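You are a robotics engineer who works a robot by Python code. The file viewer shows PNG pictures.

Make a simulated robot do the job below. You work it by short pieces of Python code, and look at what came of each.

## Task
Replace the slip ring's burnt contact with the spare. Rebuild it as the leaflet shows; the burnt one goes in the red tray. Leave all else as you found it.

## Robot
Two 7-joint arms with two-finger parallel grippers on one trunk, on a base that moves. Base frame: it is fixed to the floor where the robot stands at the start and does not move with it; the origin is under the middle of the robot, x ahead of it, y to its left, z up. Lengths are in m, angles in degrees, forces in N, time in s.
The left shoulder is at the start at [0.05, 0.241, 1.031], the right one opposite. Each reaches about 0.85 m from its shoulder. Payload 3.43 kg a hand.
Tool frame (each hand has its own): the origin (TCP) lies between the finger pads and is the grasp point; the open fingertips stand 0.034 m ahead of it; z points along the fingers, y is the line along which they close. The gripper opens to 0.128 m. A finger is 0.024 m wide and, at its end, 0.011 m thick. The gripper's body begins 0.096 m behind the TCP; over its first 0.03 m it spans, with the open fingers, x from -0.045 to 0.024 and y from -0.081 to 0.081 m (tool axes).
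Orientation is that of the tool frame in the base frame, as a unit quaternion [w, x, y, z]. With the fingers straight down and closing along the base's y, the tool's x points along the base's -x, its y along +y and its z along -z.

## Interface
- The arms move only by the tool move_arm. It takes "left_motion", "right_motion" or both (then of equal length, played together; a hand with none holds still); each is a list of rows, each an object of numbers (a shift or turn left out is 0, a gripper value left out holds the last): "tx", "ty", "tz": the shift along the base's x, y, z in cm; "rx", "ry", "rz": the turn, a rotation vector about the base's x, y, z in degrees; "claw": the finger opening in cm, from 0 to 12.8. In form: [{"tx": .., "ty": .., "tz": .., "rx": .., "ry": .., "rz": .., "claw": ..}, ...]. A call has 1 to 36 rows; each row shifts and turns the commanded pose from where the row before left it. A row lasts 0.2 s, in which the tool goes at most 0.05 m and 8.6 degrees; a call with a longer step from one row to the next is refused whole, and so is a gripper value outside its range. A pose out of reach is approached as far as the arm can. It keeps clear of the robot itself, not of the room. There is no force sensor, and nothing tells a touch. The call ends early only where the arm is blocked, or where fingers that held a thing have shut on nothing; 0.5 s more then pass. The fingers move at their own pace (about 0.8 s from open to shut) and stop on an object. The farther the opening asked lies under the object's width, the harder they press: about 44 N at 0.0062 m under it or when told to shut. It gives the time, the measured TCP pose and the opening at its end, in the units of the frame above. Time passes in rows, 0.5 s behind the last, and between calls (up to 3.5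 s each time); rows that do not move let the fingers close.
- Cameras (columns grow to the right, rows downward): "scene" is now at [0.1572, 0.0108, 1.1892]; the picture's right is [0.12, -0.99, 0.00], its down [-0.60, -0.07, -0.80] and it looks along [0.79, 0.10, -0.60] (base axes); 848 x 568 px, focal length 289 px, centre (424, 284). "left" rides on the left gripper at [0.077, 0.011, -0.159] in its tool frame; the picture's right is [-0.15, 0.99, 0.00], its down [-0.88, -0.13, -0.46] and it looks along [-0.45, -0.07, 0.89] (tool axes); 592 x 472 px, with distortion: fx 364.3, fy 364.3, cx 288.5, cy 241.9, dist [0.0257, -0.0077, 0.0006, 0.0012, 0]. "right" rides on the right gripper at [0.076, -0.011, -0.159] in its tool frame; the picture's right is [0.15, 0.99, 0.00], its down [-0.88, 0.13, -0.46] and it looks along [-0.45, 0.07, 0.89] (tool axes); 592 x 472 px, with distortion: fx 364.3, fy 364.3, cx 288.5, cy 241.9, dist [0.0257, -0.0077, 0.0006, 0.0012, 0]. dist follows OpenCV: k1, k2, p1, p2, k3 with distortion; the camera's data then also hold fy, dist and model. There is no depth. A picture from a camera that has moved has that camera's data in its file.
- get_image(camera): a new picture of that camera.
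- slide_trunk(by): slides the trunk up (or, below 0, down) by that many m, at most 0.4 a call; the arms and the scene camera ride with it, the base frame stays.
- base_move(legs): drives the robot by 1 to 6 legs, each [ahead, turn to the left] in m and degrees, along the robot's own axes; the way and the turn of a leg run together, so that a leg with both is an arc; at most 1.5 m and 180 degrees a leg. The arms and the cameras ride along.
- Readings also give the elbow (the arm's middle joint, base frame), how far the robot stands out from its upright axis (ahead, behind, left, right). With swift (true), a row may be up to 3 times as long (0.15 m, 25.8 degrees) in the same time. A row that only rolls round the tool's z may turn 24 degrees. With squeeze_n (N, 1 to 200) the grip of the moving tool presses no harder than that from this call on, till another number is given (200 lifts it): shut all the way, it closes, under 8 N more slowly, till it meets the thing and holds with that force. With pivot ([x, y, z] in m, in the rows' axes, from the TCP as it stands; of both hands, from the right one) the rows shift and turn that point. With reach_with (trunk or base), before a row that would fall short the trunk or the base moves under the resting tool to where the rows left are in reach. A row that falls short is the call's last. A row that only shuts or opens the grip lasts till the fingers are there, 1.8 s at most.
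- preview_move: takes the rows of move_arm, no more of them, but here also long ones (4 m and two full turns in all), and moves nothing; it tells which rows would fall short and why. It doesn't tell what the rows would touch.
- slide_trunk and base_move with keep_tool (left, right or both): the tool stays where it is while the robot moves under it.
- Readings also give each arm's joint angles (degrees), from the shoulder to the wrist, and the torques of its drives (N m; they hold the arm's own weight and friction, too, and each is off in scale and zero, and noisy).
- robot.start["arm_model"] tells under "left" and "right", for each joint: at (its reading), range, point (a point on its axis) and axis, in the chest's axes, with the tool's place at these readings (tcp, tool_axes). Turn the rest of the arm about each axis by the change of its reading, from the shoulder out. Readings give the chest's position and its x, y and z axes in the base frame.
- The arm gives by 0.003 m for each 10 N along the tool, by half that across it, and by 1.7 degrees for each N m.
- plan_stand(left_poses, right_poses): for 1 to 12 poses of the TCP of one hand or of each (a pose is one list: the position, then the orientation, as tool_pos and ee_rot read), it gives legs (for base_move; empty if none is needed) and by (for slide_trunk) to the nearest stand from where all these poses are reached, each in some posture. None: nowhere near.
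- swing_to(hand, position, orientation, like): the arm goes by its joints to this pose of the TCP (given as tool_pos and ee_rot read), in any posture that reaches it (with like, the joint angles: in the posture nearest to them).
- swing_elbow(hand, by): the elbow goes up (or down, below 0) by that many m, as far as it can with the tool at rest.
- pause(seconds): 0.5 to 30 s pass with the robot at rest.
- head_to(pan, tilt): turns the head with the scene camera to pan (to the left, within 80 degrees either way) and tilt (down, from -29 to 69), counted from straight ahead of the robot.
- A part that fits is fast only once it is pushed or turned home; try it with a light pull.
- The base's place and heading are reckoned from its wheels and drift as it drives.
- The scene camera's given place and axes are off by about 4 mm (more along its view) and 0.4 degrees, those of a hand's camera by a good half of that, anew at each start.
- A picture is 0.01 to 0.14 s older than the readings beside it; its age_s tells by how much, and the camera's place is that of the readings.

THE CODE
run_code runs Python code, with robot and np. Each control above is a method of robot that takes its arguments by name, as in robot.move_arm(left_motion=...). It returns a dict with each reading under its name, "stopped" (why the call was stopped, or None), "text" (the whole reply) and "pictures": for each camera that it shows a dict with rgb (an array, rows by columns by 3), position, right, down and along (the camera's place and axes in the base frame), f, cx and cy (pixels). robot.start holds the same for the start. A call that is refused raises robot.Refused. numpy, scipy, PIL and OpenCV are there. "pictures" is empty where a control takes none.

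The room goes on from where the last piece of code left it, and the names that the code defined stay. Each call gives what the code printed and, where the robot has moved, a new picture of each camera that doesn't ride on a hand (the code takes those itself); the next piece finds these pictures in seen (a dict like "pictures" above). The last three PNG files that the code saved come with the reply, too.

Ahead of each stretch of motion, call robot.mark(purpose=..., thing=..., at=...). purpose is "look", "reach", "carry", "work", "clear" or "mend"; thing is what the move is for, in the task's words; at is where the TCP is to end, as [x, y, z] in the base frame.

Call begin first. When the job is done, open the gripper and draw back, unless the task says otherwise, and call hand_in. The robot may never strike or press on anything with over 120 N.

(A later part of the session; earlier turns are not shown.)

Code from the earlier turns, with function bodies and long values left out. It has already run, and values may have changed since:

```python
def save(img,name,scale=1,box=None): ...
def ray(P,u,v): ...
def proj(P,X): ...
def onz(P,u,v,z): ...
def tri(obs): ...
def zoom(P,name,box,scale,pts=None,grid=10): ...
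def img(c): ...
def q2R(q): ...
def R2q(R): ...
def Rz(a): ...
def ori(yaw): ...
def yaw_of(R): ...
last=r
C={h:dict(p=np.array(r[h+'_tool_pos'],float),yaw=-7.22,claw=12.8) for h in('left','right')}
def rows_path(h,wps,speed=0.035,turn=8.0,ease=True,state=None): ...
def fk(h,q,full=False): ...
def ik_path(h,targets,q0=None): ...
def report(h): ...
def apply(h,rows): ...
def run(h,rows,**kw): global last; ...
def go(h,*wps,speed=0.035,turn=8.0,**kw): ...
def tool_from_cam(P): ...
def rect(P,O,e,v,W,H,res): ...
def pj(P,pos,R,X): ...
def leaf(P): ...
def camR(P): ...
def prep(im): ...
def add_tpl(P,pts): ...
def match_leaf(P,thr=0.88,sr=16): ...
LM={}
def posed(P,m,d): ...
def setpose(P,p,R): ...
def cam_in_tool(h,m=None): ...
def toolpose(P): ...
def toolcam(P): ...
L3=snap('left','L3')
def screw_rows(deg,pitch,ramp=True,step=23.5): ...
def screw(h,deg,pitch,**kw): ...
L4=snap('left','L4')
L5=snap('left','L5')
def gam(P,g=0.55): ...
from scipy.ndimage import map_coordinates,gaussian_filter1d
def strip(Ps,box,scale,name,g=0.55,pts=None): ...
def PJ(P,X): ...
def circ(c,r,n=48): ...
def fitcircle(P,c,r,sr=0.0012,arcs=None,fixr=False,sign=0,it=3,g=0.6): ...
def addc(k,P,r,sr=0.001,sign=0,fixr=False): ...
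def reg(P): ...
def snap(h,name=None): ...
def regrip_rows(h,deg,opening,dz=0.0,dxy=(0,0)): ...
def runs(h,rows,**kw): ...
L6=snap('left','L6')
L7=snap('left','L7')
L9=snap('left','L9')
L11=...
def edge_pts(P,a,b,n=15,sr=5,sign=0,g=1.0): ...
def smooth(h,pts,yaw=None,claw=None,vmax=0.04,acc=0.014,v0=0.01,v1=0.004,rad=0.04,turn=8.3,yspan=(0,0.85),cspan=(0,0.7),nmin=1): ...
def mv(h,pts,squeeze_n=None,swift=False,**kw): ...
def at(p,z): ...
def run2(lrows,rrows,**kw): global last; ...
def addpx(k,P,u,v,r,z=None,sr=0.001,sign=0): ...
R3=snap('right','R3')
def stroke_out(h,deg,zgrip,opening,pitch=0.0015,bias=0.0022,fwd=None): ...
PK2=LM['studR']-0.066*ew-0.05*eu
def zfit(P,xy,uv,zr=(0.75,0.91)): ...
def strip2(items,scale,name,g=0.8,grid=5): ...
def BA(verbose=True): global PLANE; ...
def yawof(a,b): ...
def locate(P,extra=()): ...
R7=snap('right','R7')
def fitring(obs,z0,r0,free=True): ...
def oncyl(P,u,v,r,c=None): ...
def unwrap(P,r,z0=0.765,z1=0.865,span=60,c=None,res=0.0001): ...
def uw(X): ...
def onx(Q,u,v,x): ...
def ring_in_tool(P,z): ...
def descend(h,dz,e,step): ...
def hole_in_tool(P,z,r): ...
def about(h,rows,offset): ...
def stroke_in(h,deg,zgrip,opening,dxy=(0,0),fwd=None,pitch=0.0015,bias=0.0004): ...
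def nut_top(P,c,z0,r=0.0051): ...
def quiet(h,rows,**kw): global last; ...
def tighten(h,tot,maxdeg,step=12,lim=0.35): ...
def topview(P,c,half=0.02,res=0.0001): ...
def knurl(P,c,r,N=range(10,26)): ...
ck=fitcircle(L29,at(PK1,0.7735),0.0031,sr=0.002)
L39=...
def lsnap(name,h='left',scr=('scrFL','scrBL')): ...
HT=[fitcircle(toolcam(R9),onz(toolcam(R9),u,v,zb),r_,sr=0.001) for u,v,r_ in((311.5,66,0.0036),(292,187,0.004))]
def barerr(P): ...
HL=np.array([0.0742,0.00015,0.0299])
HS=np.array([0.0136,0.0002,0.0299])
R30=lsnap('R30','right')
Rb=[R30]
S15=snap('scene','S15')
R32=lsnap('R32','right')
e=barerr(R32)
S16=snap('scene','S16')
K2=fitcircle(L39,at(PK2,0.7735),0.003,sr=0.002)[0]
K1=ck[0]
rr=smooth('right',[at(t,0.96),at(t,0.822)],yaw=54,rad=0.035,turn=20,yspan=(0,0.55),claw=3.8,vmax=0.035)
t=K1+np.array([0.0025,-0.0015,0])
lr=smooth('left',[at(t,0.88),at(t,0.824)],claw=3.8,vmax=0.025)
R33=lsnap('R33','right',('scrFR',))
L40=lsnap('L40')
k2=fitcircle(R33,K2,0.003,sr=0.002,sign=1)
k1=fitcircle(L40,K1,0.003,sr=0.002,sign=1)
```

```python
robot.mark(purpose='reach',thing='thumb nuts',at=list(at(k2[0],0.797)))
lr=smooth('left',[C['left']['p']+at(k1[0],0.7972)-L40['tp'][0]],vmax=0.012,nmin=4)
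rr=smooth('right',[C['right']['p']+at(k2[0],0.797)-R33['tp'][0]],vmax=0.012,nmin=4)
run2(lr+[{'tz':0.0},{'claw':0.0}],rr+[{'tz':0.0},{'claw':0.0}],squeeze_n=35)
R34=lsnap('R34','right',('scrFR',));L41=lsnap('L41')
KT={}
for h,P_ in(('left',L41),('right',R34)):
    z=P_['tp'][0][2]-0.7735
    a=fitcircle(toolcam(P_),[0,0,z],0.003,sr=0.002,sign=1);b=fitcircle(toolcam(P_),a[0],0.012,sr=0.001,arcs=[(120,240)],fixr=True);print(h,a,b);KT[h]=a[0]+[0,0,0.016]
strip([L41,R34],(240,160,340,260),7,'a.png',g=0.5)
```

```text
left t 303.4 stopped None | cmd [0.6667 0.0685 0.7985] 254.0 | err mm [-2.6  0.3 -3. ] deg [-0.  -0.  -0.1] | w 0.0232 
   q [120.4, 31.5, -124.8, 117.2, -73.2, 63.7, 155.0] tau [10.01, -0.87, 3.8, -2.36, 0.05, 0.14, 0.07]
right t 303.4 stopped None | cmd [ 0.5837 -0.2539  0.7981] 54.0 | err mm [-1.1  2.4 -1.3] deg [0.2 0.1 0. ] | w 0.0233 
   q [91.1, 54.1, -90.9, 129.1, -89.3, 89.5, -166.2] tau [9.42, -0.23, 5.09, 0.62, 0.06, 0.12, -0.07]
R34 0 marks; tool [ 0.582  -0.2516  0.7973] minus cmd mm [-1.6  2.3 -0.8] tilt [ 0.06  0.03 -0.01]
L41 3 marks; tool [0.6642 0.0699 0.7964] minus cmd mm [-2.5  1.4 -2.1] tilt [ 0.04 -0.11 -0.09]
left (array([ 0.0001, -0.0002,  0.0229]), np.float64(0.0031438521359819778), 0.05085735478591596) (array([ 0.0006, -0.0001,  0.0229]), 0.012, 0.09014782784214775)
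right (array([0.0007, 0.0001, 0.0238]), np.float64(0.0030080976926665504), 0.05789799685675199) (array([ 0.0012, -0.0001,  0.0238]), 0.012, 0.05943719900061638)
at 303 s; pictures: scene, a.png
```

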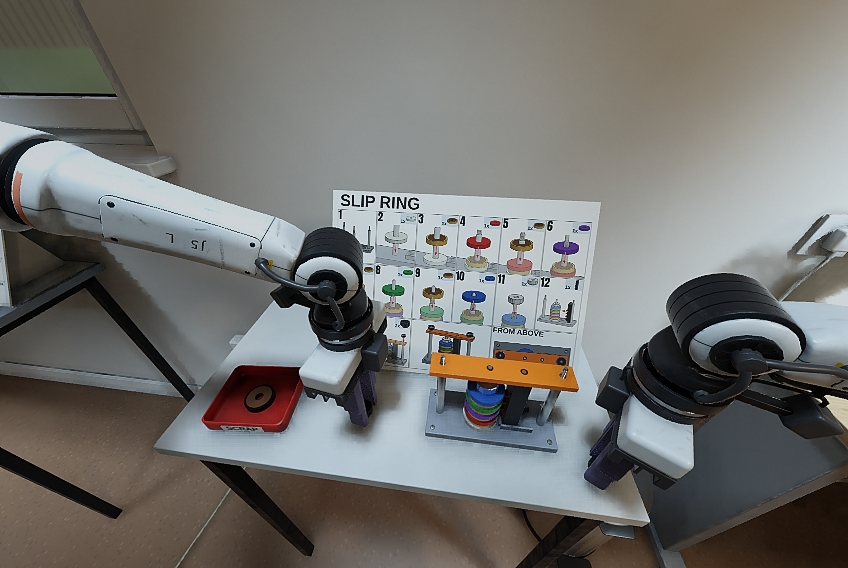

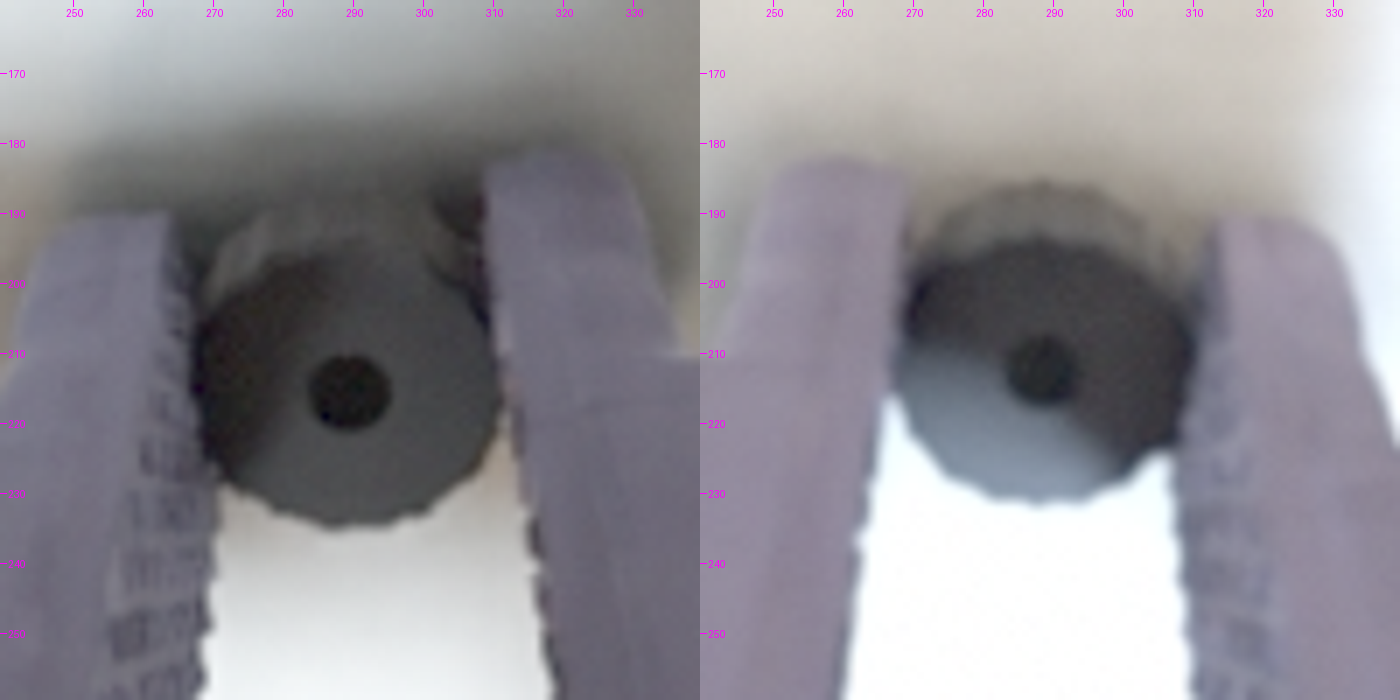

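```python
SL=LM['studL'];SR=LM['studR']
robot.mark(purpose='carry',thing='left thumb nut',at=list(at(SL,0.928)))
t=at(SL,0.9445)+np.array([0.002,-0.0008,0.0025])
mv('left',[at(C['left']['p'],0.965),at(t,0.965),t],rad=[0.045,0.01],v0=0.006,v1=0.003)
def kerr(P,S):
    p,R=P['tp'];e=p+R@KT[P['cam']]-S;print('nut bottom minus stud top mm',(e*1000).round(2));return e
L42=lsnap('L42');e=kerr(L42,SL)
descend('left',0.005,e,0.003)
L43=lsnap('L43');e=kerr(L43,SL)
strip([L11,L42,L43],(255,150,325,245),7,'a.png')
```

```text
12 rows
left t 306.2 stopped None | cmd [ 0.6619 -0.0466  0.947 ] 254.0 | err mm [-1.1  0.8 -2.9] deg [-0.  -0.  -0.1] | w 0.0232 
   q [130.3, 13.8, -109.8, 96.3, -51.5, 79.5, 152.9] tau [9.95, 1.23, 3.29, -4.6, 0.01, 0.09, 0.01]
L42 13 marks; tool [ 0.6596 -0.045   0.9453] minus cmd mm [-2.3  1.7 -1.7] tilt [ 0.   -0.1  -0.08]
nut bottom minus stud top mm [-0.32  1.04  8.37]
left t 306.8 stopped None | cmd [ 0.6622 -0.0477  0.942 ] 254.0 | err mm [-2.1  2.2 -1.6] deg [-0.  -0.  -0.1] | w 0.0232 
   q [129.9, 13.7, -110.1, 96.6, -51.9, 78.9, 153.2] tau [10.23, 1.99, 3.4, -3.94, -0.05, 0.09, 0.05]
L43 13 marks; tool [ 0.6597 -0.0459  0.9401] minus cmd mm [-2.4  1.8 -1.9] tilt [ 0.05 -0.06 -0.05]
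nut bottom minus stud top mm [-0.21  0.15  3.2 ]
at 307 s; pictures: scene, a.png
```

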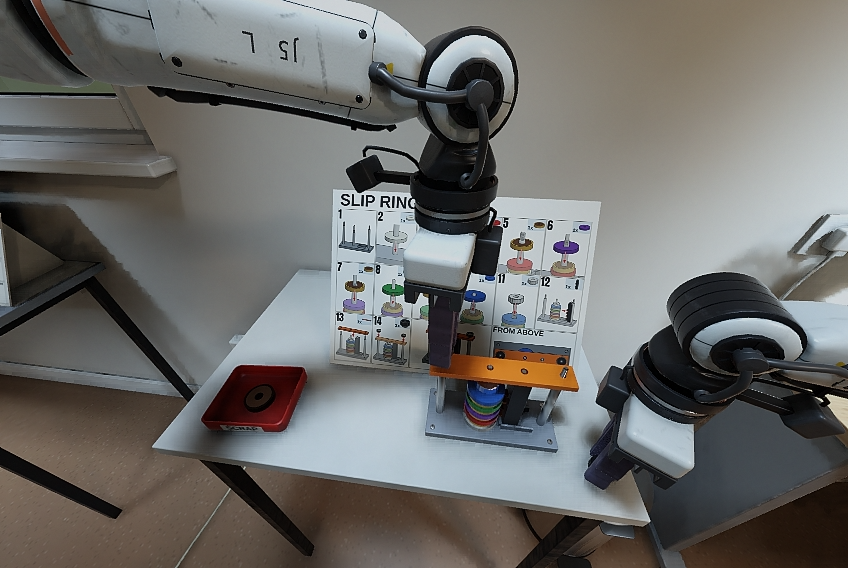

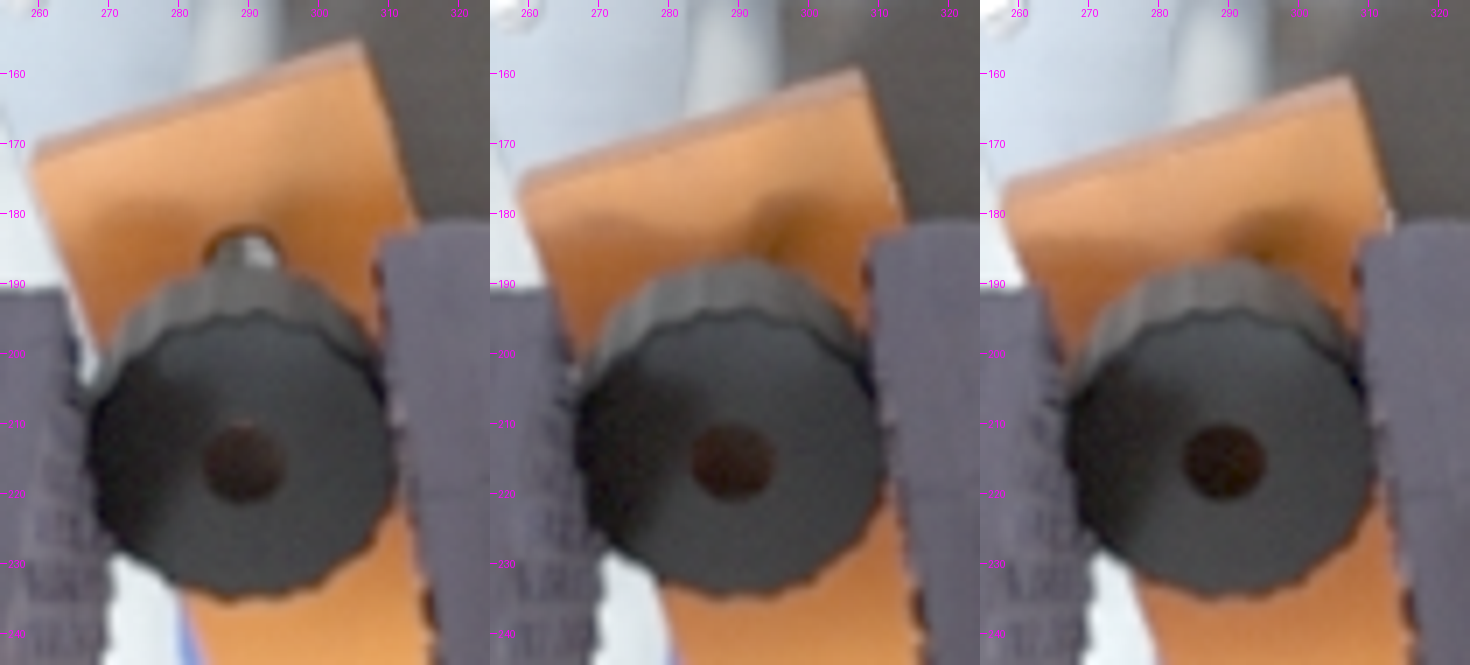

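```python
descend('left',0.0138,e,0.003)
L44=lsnap('L44');e=kerr(L44,SL);Lq=[L44]
if e[2]<-0.0075:
    robot.mark(purpose='work',thing='left thumb nut',at=list(at(SL,0.9215)))
    runs('left',screw_rows(-328,0.0015))
    L45=lsnap('L45');e=kerr(L45,SL);Lq.append(L45)
strip(Lq+[L9],(255,165,325,245),7,'a.png')
```

```text
left t 308.1 stopped None | cmd [ 0.6624 -0.0478  0.9282] 254.0 | err mm [-2.7  0.8 -0.9] deg [0.02 0.16 0.06] | w 0.0232 
   q [128.9, 13.7, -110.9, 97.6, -53.0, 77.1, 153.7] tau [9.49, 1.35, 3.45, -4.34, 0.0, 0.22, -0.01]
L44 11 marks; tool [ 0.6599 -0.0458  0.9269] minus cmd mm [-2.5  2.1 -1.3] tilt [-0.16 -0.08 -0.02]
nut bottom minus stud top mm [ -0.02   0.14 -10.  ]
left t 311.5 stopped None | cmd [ 0.6624 -0.0478  0.9268] -74.0 | err mm [-1.9  1.4 -0.9] deg [-0.16 -0.02  0.01] | w 0.0232 
   q [102.0, 16.1, -79.8, 97.8, -76.5, 101.5, -162.7] tau [10.18, -0.37, 4.18, -1.85, 0.06, 0.4, 0.03]
L45 11 marks; tool [ 0.6599 -0.0455  0.9261] minus cmd mm [-2.4  2.3 -0.8] tilt [-0.   -0.1   0.04]
nut bottom minus stud top mm [ -0.05   0.37 -10.87]
at 311 s; pictures: scene, a.png
```

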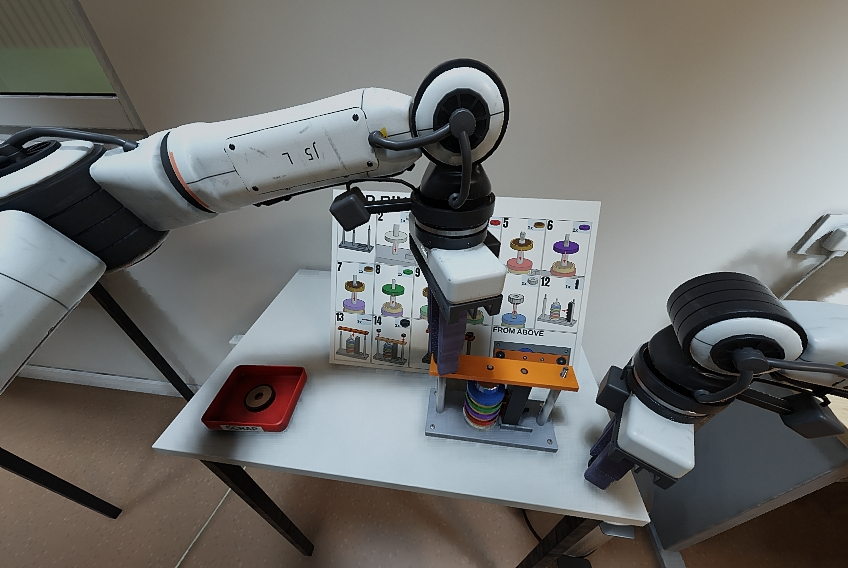

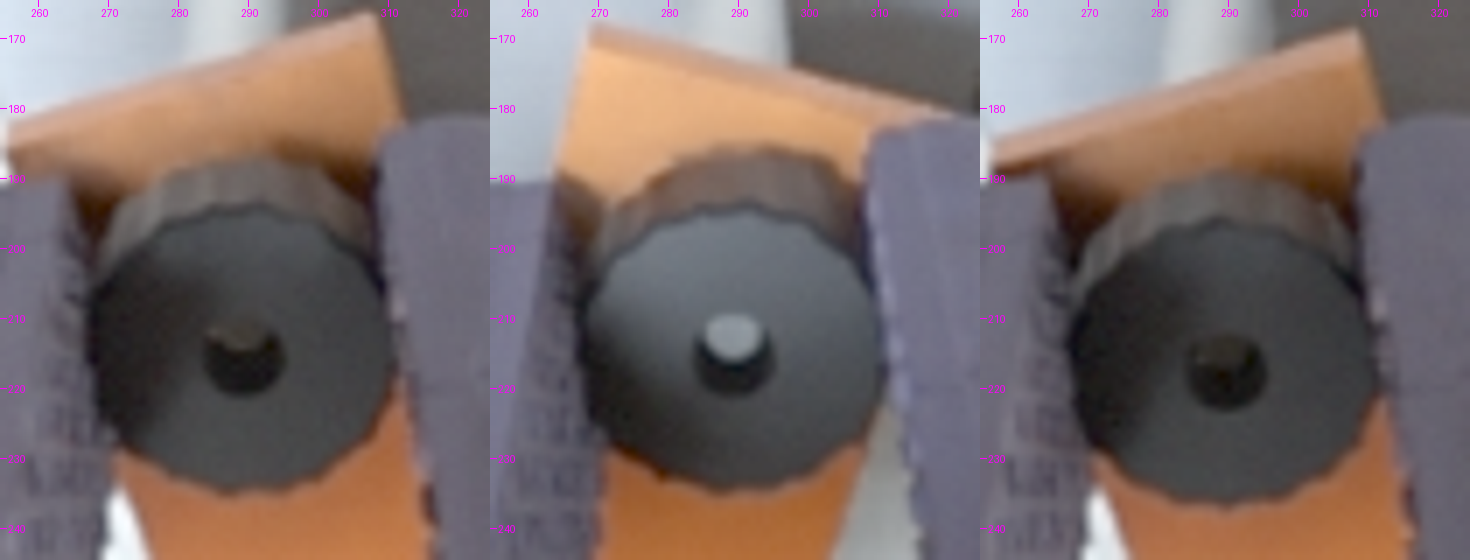

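```python
tot=328;Lu=[]
for i in range(2):
    stroke_in('left',328,0.9275-(tot-328)/360*0.0015,3.4);tot+=328
    P_=lsnap('Lu%d'%tot);Lu.append(P_)
    if last['stopped'] or abs(last['left_joint torques'][6])>0.25:break
def prof(P,u=289.5):
    v=np.arange(205,228,0.1);g=sum(map_coordinates(np.log(P['rgb'].astype(float).mean(2)+3),[v,0*v+u+d],order=1) for d in(-1,0,1))/3
    d=gaussian_filter1d(g,5,order=1,mode='nearest');m=v>212.5;a=v[m][d[m].argmin()];m=v>a;b=v[m][d[m].argmax()];return P['name'],round(a,1),round(b,1),round(b-a,2)
for P_ in [L3,L4,L5,L6,L7,L9,L44,L45]+Lu:print(prof(P_))
strip([L3]+Lu,(255,165,325,245),7,'a.png')
```

```text
left t 319.5 stopped None | cmd [ 0.6624 -0.0478  0.9257] -74.0 | err mm [-3.4  1.6 -1.4] deg [-0.16 -0.02 -0.06] | w 0.0232 
   q [100.9, 15.9, -78.9, 97.9, -77.4, 102.1, -162.6] tau [10.18, -0.74, 4.22, -1.14, 0.47, 0.23, 0.02]
Lu656 12 marks; tool [ 0.66   -0.0457  0.9243] minus cmd mm [-2.4  2.1 -1.5] tilt [-0.02 -0.01 -0.16]
left t 327.5 stopped None | cmd [ 0.6624 -0.0478  0.9244] -74.0 | err mm [-1.7  1.5 -3.3] deg [ 0.16  0.02 -0.06] | w 0.0232 
   q [101.3, 15.9, -79.6, 97.8, -77.1, 101.7, -162.7] tau [10.47, -0.1, 3.77, -1.78, -0.12, 0.28, -0.02]
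Lu984 11 marks; tool [ 0.66   -0.0459  0.9223] minus cmd mm [-2.4  1.9 -2. ] tilt [ 0.18 -0.02 -0.14]
('L3', np.float64(220.3), np.float64(222.5), np.float64(2.2))
('L4', np.float64(219.5), np.float64(223.3), np.float64(3.8))
('L5', np.float64(219.2), np.float64(222.5), np.float64(3.3))
('L6', np.float64(219.6), np.float64(224.2), np.float64(4.6))
('L7', np.float64(218.4), np.float64(223.7), np.float64(5.3))
('L9', np.float64(217.2), np.float64(223.0), np.float64(5.8))
('L44', np.float64(214.5), np.float64(220.8), np.float64(6.3))
('L45', np.float64(216.2), np.float64(220.9), np.float64(4.7))
('Lu656', np.float64(217.3), np.float64(221.4), np.float64(4.1))
('Lu984', np.float64(218.4), np.float64(221.7), np.float64(3.3))
at 328 s; pictures: scene, a.png
```

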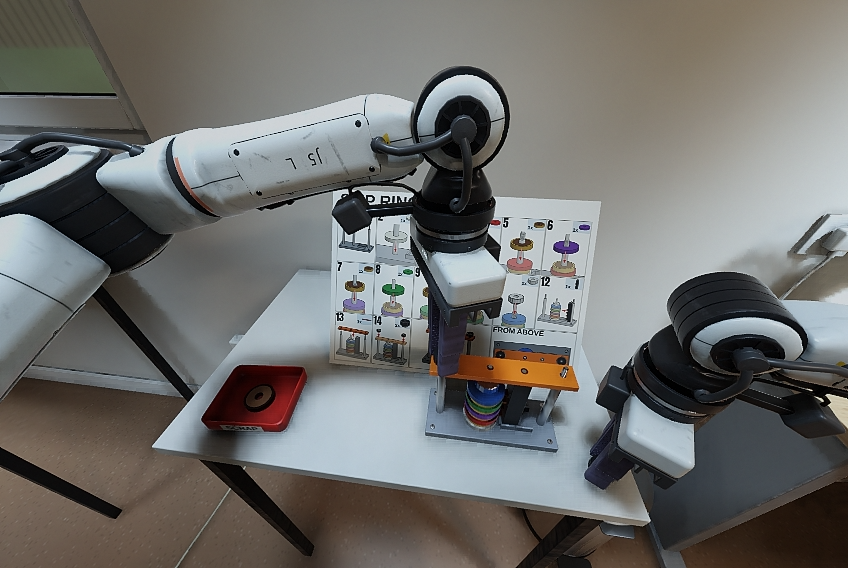

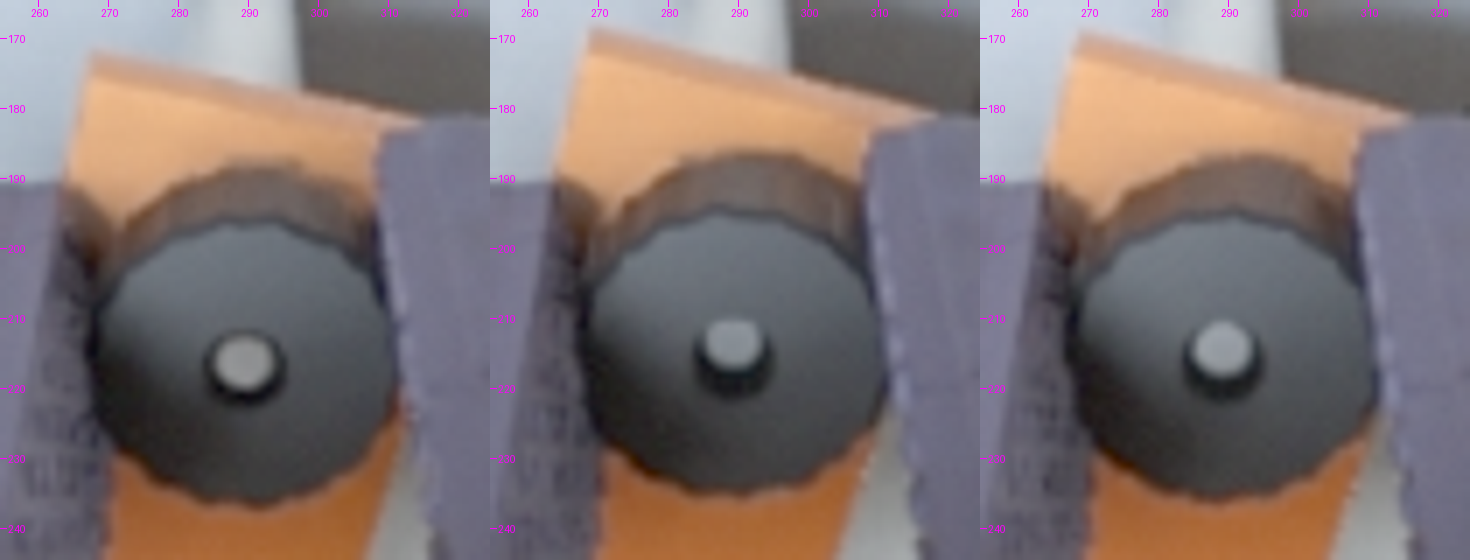

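```python
stroke_in('left',328,0.9240,3.4,fwd=268,bias=0.0002);tot+=268
tot=tighten('left',tot,60,step=20,lim=0.16)
L46=lsnap('L46');print(prof(L46));strip([L3,Lu[-1],L46],(255,165,325,245),7,'a.png')
```

```text
left t 335.3 stopped None | cmd [ 0.6624 -0.0478  0.9227] -14.0 | err mm [-2.5  0.2 -2. ] deg [-0.24 -0.09 -0.25] | w 0.0233 
   q [104.4, 16.6, -83.6, 98.1, -74.7, 98.1, -103.6] tau [10.3, -0.76, 4.61, -2.52, -0.08, -0.5, 0.04]
1272 yaw lag -0.33 torque 0.04 w 0.0233 None
1292 yaw lag -0.0 torque -0.02 w 0.0233 None
1312 yaw lag -0.06 torque -0.08 w 0.0233 None
L46 12 marks; tool [ 0.6602 -0.0461  0.921 ] minus cmd mm [-2.2  1.8 -1.4] tilt [ 0.08  0.19 -0.07]
('L46', np.float64(219.3), np.float64(221.7), np.float64(2.4))
at 337 s; pictures: scene, a.png
```

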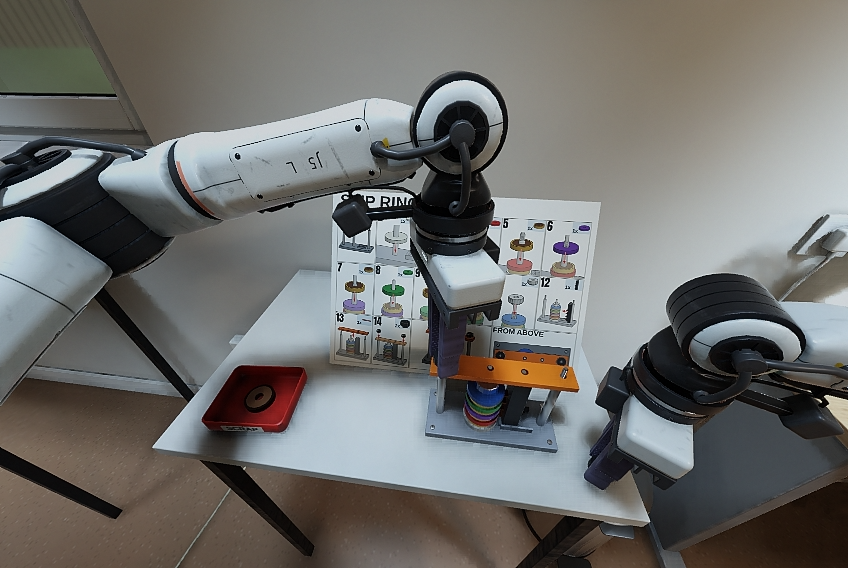

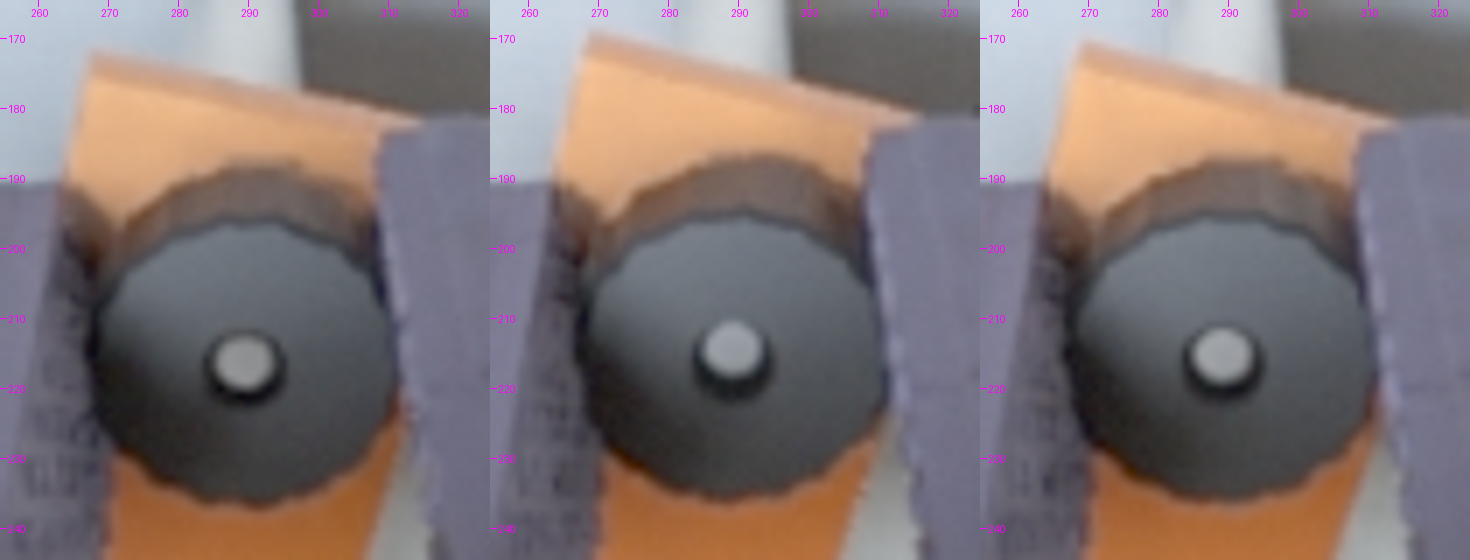

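```python
def lobes(P,z,r=0.0118):
    """phase of the knurl in the hand (degrees) from the top face's rim"""
    Q=toolcam(P);c=fitcircle(Q,[0,0,z],r,sr=0.0015,fixr=True,arcs=[(-50,50),(130,230)])[0]
    a=np.radians(np.r_[np.arange(130,230,1.)]);rr=np.linspace(r-0.0005,r+0.0007,8)
    uv=PJ(Q,c+np.stack([np.cos(a),np.sin(a),0*a],1)[:,None,:]*rr[None,:,None])
    g=map_coordinates(np.log(P['rgb'].astype(float).mean(2)+10),[uv[...,1],uv[...,0]],order=1).mean(1);g=g-gaussian_filter1d(g,10)
    s=(g*np.hanning(len(g))*np.exp(-18j*a)).sum();return round(np.degrees(np.angle(s))/18,1),round(abs(s),1)
def tighten(h,tot,maxdeg,step=14,lim=0.18):
    sg=1 if h=='left' else -1;t0={'left':0.05,'right':-0.09}[h];d=0;Ps=[]
    while d+step<=maxdeg:
        quiet(h,[dict(rz=-float(step),tz=-step/360*0.15)]);d+=step
        ye=np.degrees((q2R(last[h+'_ee_rot'])*ori(C[h]['yaw']).inv()).as_rotvec())[2];tq=-sg*(last[h+'_joint torques'][6]-t0)
        P=snap(h,'t%d'%(tot+d));Ps.append(P);lb=lobes(P,0.0232);P['lb']=lb
        slip=abs((lb[0]-Ps[0]['lb'][0]+10)%20-10)
        print(tot+d,'yaw lag',round(ye,2),'torque',round(tq,2),'w',last[h+'_gripper_width'],lb,last['stopped'])
        if tq>lim or last['stopped'] or slip>4:break
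    return tot+d,Ps
stroke_in('left',260,0.9232,3.4,fwd=60,bias=0);tot+=60
tot,Ps=tighten('left',tot,196)
strip(Ps[-3:],(255,175,325,245),7,'a.png')
```

```text
left t 342.7 stopped None | cmd [ 0.6624 -0.0478  0.923 ] 126.0 | err mm [-3.   0.5 -1.9] deg [ 0.1  -0.05 -0.16] | w 0.0235 
   q [116.5, 16.3, -97.2, 97.9, -64.8, 87.4, 32.6] tau [9.82, 0.0, 4.78, -2.39, 0.31, -0.4, 0.03]
1386 yaw lag -0.08 torque 0.04 w 0.0235 (np.float64(9.0), np.float64(2.8)) None
1400 yaw lag 0.03 torque 0.05 w 0.0235 (np.float64(9.3), np.float64(3.0)) None
1414 yaw lag -0.0 torque 0.04 w 0.0235 (np.float64(9.5), np.float64(3.7)) None
1428 yaw lag 0.05 torque 0.07 w 0.0235 (np.float64(9.3), np.float64(5.2)) None
1442 yaw lag 0.1 torque 0.1 w 0.0235 (np.float64(-9.7), np.float64(3.3)) None
1456 yaw lag 0.45 torque 0.2 w 0.0235 (np.float64(6.6), np.float64(2.2)) None
at 346 s; pictures: scene, a.png
```

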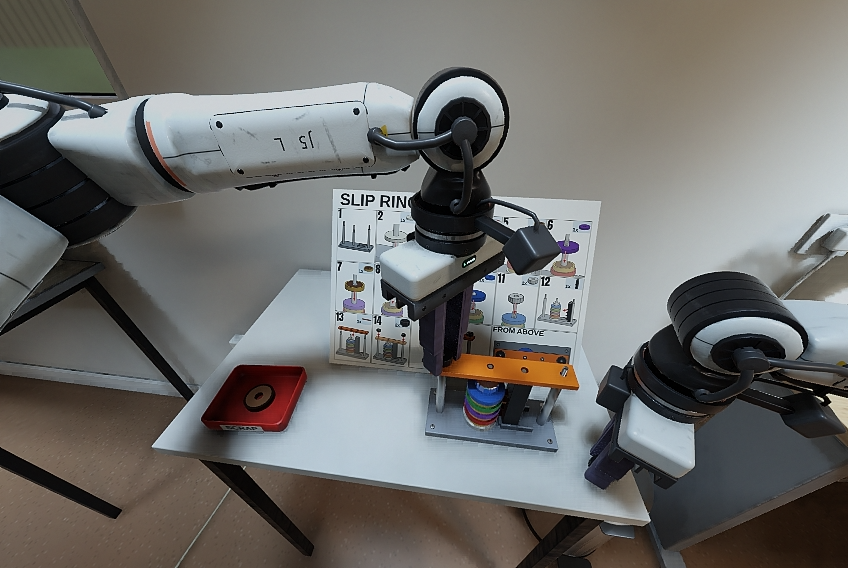

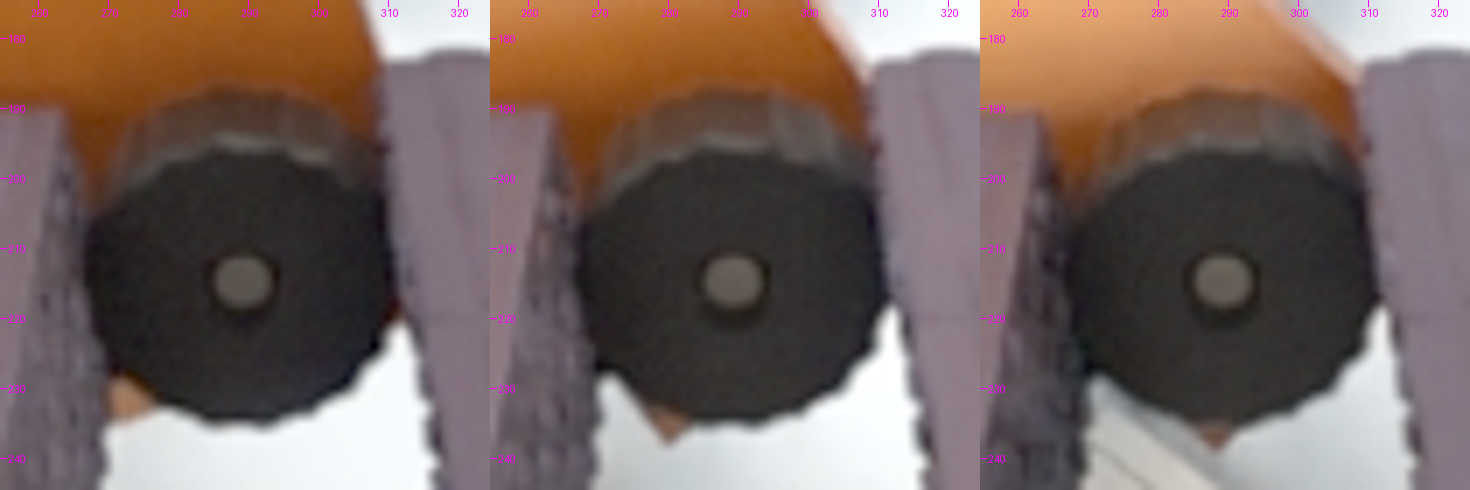

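```python
Pt=[Ps[-1]]
for i in range(2):
    quiet('left',([dict(claw=0.0)] if i==0 else [])+[dict(rz=-7.0)],squeeze_n=200)
    P_=lsnap('Ls%d'%i);Pt.append(P_);print(last['left_joint torques'][6],last['left_gripper_width'],lobes(P_,0.0232))
locate(Pt[0])
a=np.hstack([topview(P_,at(SL,0.8985),half=0.016) for P_ in Pt]);save((255*(a/255.)**0.7).astype(np.uint8),'b.png',1.6)
strip(Pt,(255,175,325,245),7,'a.png')
```

```text
Ls0 9 marks; tool [ 0.6602 -0.0453  0.9212] minus cmd mm [-2.2  2.5 -1.4] tilt [-0.04 -0.11  0.5 ]
-0.23 0.0235 (np.float64(8.8), np.float64(2.8))
Ls1 11 marks; tool [ 0.6595 -0.0458  0.9214] minus cmd mm [-2.9  2.  -1.2] tilt [ 0.1  -0.06  0.56]
-0.3 0.0235 (np.float64(-6.5), np.float64(3.1))
t1456 10 marks; tool [ 0.6601 -0.0454  0.9216] minus cmd mm [-2.3  2.4 -1. ] tilt [ 0.01 -0.05  0.5 ]
at 347 s; pictures: scene, b.png, a.png
```

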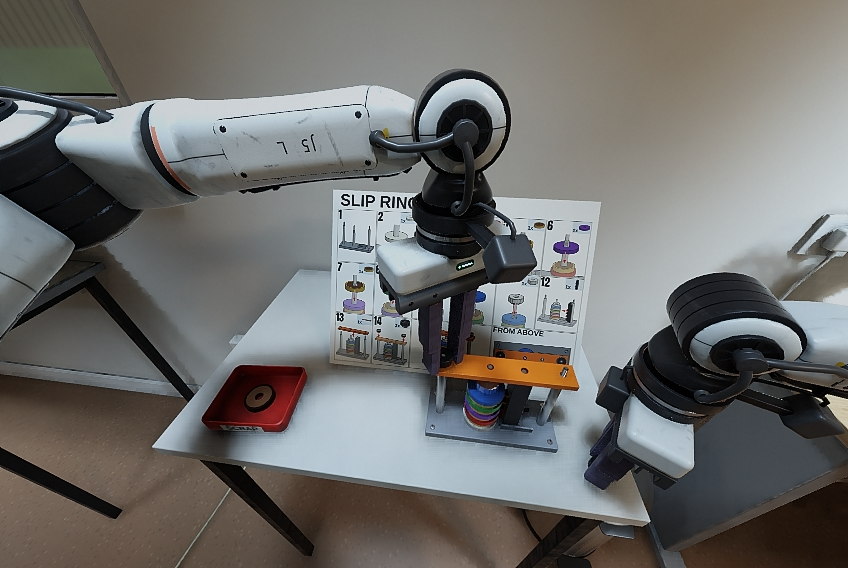

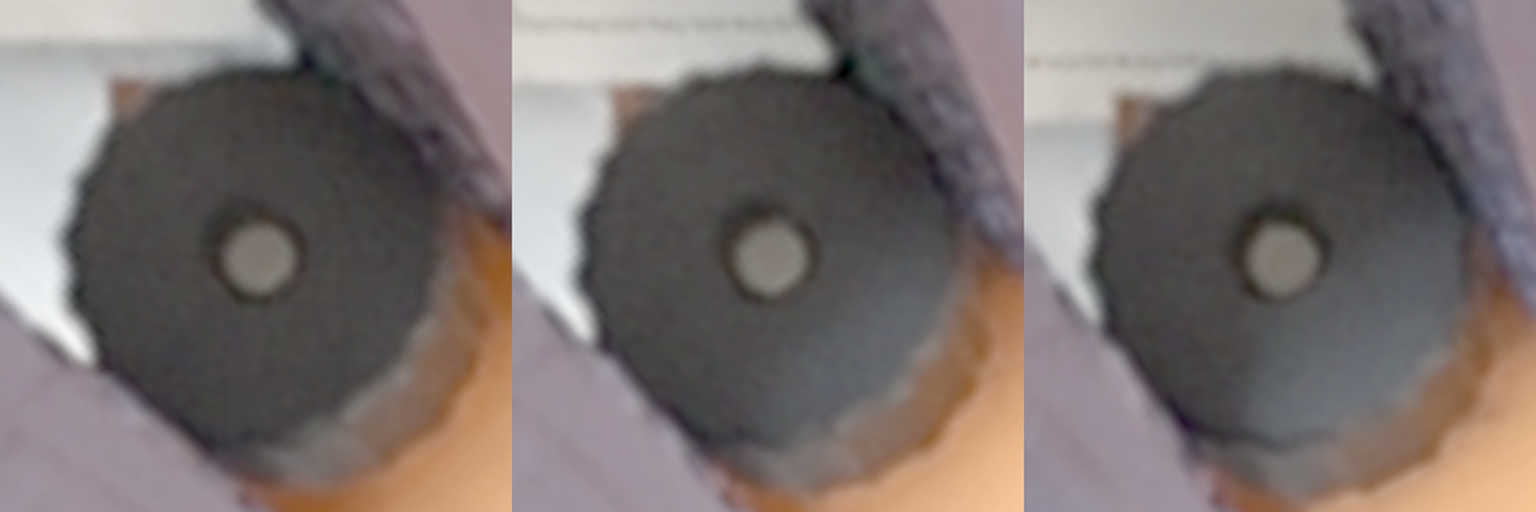

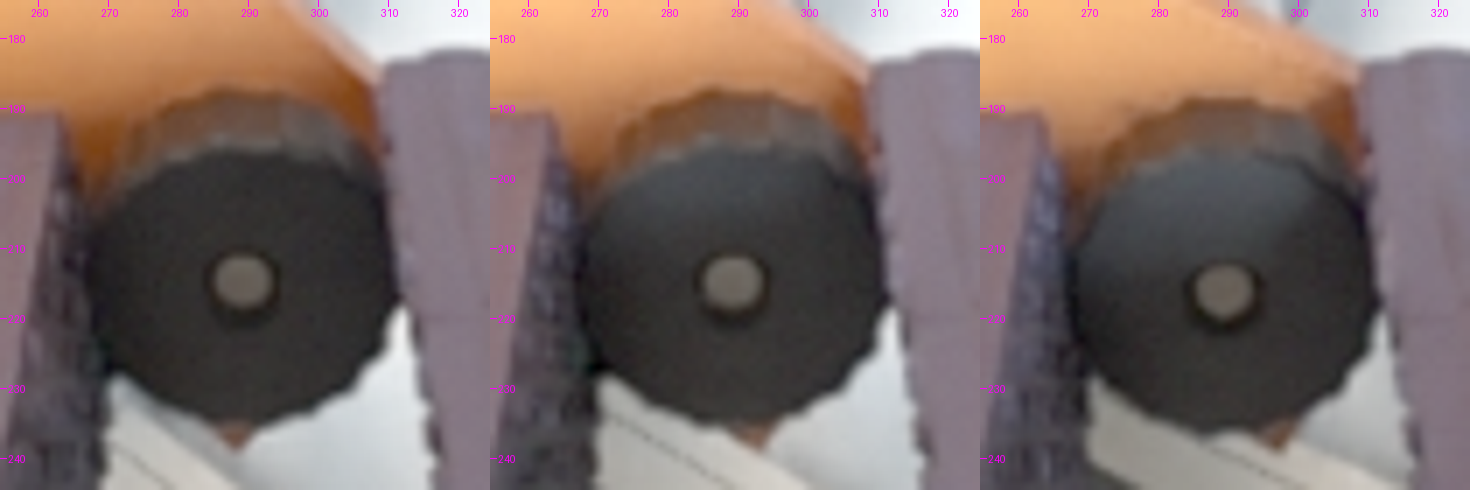

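```python
run('left',[dict(tz=0.3,rz=0.5)])
L47=lsnap('L47');rise=L47['tp'][0][2]-Pt[-1]['tp'][0][2];print('rise mm',rise*1000);assert rise<0.0015
robot.mark(purpose='clear',thing='left thumb nut',at=[0.66,0.14,0.975])
run('left',[dict(claw=4.4)])
lr=smooth('left',[at(C['left']['p'],0.975),[0.66,0.14,0.975]],rad=0.025,yaw=-7,claw=12.8,cspan=(0.3,1),yspan=(0.2,1),v1=0.01)
t=at(SR,0.9055)-ori(54).apply(KT['right'])+np.array([0.0025,-0.0015,0.0005])
rr=[{'tz':0.0}]*2+smooth('right',[at(C['right']['p'],0.965),at(t,0.965),t],rad=[0.035,0.01],v0=0.006,v1=0.003)
robot.mark(purpose='carry',thing='right thumb nut',at=list(at(SR,0.928)))
run2(lr,rr)
R35=lsnap('R35','right',('scrFR','scrBR'));e=kerr(R35,SR)
descend('right',0.004,e,0.003)
R36=lsnap('R36','right',('scrFR','scrBR'));e=kerr(R36,SR)
print(fitcircle(toolcam(R36),KT['right']-[0,0,0.016],0.012,sr=0.001,arcs=[(120,240)],fixr=True))
strip([R35,R36],(235,130,345,245),7,'a.png')
```

```text
left t 347.7 stopped None | cmd [ 0.6624 -0.0478  0.9256] 28.5 | err mm [-2.5  1.3 -4.8] deg [ 0.14 -0.08 -0.15] | w 0.0235 
   q [107.6, 16.6, -87.0, 98.2, -72.3, 95.5, -61.6] tau [12.77, -0.54, 6.56, -3.4, 0.26, -0.32, 0.03]
L47 11 marks; tool [ 0.6595 -0.0457  0.9216] minus cmd mm [-2.9  2.1 -4. ] tilt [ 0.12 -0.04 -0.18]
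rise mm 0.1589219476118009
left t 348.5 stopped None | cmd [ 0.6624 -0.0478  0.9256] 28.5 | err mm [-2.7 -1.2 -3. ] deg [ 0.14 -0.08 -0.15] | w 0.0434 
   q [107.7, 16.4, -86.9, 97.8, -72.2, 95.6, -61.7] tau [11.58, 0.1, 4.29, -2.5, 0.04, 0.18, 0.06]
left t 351.8 stopped None | cmd [0.66  0.14  0.975] -7.0 | err mm [-3.4  1.6 -3. ] deg [-0.12 -0.11 -0.11] | w 0.1278 
   q [114.5, 49.7, -84.5, 113.7, -65.1, 105.0, -111.8] tau [8.96, -2.11, 4.12, -2.96, 0.03, 0.17, 0.05]
right t 351.8 stopped None | cmd [ 0.6432 -0.1939  0.9458] 54.0 | err mm [-2.   1.4 -0. ] deg [0.2 0.1 0. ] | w 0.0233 
   q [106.9, 35.9, -82.0, 107.6, -71.0, 102.3, -166.4] tau [10.84, -1.23, 5.19, -0.23, -0.02, 0.02, -0.1]
R35 10 marks; tool [ 0.6407 -0.1932  0.9455] minus cmd mm [-2.5  0.7 -0.3] tilt [ 0.08  0.02 -0.  ]
nut bottom minus stud top mm [-0.06 -0.72  7.58]
right t 352.4 stopped None | cmd [ 0.6433 -0.1932  0.9418] 54.0 | err mm [-2.2  0.6 -0.8] deg [0.2 0.1 0. ] | w 0.0233 
   q [106.5, 35.9, -82.2, 107.9, -71.5, 102.0, -166.3] tau [10.79, -1.08, 5.44, -0.24, -0.03, 0.01, -0.05]
R36 10 marks; tool [ 0.6408 -0.1926  0.9416] minus cmd mm [-2.5  0.6 -0.2] tilt [-0.01  0.03 -0.01]
nut bottom minus stud top mm [ 0.05 -0.17  3.72]
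(array([ 0.0013, -0.    ,  0.0238]), 0.012, 0.05842074909199953)
at 352 s; pictures: scene, a.png
```

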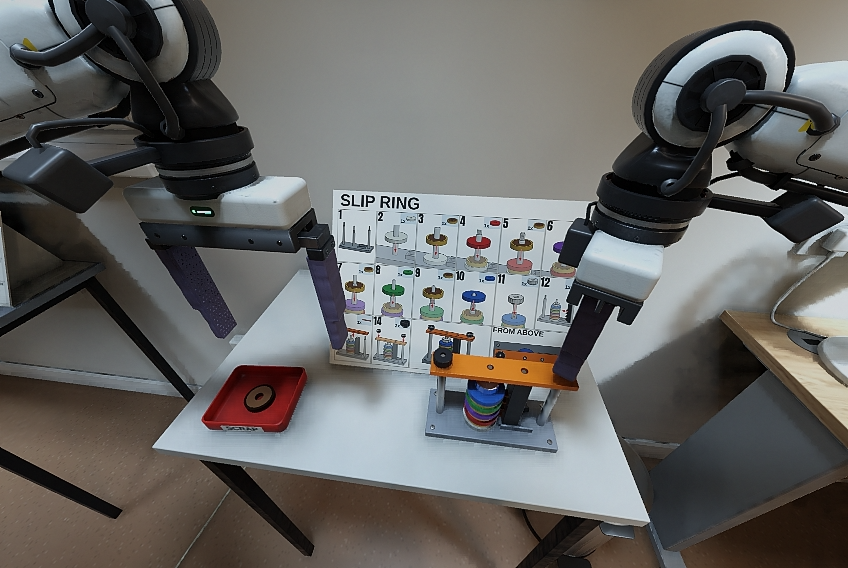

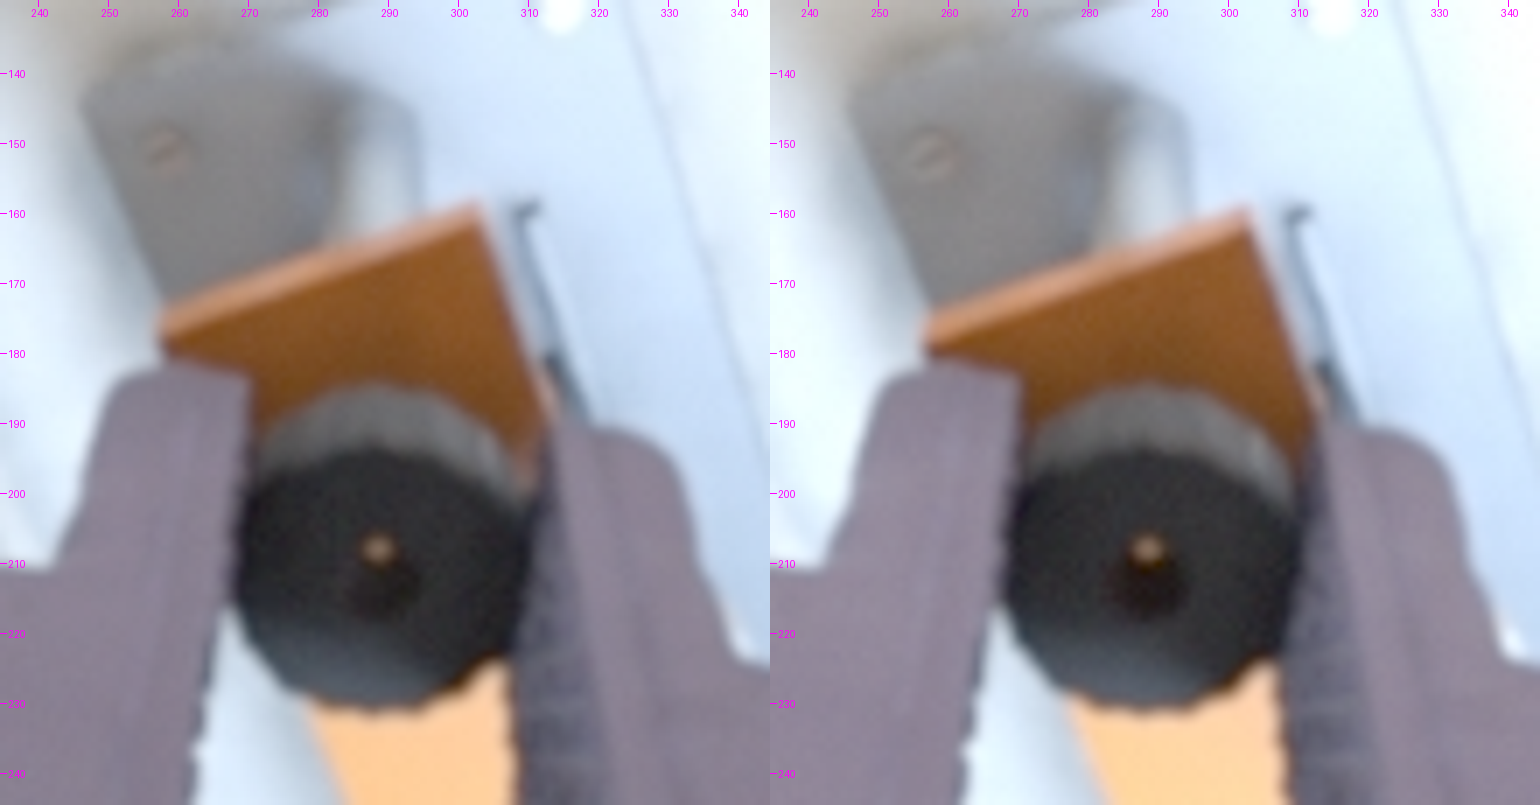

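```python
descend('right',0.0148,e,0.003)
R37=lsnap('R37','right',('scrFR','scrBR'));e=kerr(R37,SR);Rq=[R37]
if e[2]<-0.0075:
    robot.mark(purpose='work',thing='right thumb nut',at=list(at(SR,0.9215)))
    runs('right',about('right',screw_rows(-328,0.0015),KT['right']))
    R38=lsnap('R38','right',('scrFR','scrBR'));e=kerr(R38,SR);Rq.append(R38)
strip(Rq+[R3],(255,165,325,245),7,'a.png')
```

```text
right t 353.8 stopped None | cmd [ 0.6432 -0.193   0.927 ] 54.0 | err mm [-2.4  1.1 -0.1] deg [-0.26 -0.    0.  ] | w 0.0233 
   q [105.1, 36.1, -83.0, 109.1, -73.1, 100.9, -165.8] tau [9.87, -1.12, 4.99, -0.28, 0.33, -0.92, -0.18]
R37 9 marks; tool [ 0.641  -0.1923  0.9275] minus cmd mm [-2.2  0.8  0.5] tilt [-0.31  0.02 -0.03]
nut bottom minus stud top mm [  0.26  -0.03 -10.39]
right t 357.2 stopped None | cmd [ 0.6428 -0.1929  0.9257] -274.0 | err mm [-2.5  0.6  0.8] deg [-0.08 -0.08 -0.13] | w 0.0233 
   q [139.8, 28.7, -125.1, 109.2, -50.5, 73.2, 147.7] tau [9.25, -2.46, 3.7, -1.44, 0.39, -0.87, -0.08]
R38 14 marks; tool [ 0.6404 -0.1922  0.9269] minus cmd mm [-2.4  0.6  1.3] tilt [-0.16 -0.13 -0.04]
nut bottom minus stud top mm [  0.2   -0.07 -10.97]
at 357 s; pictures: scene, a.png
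```

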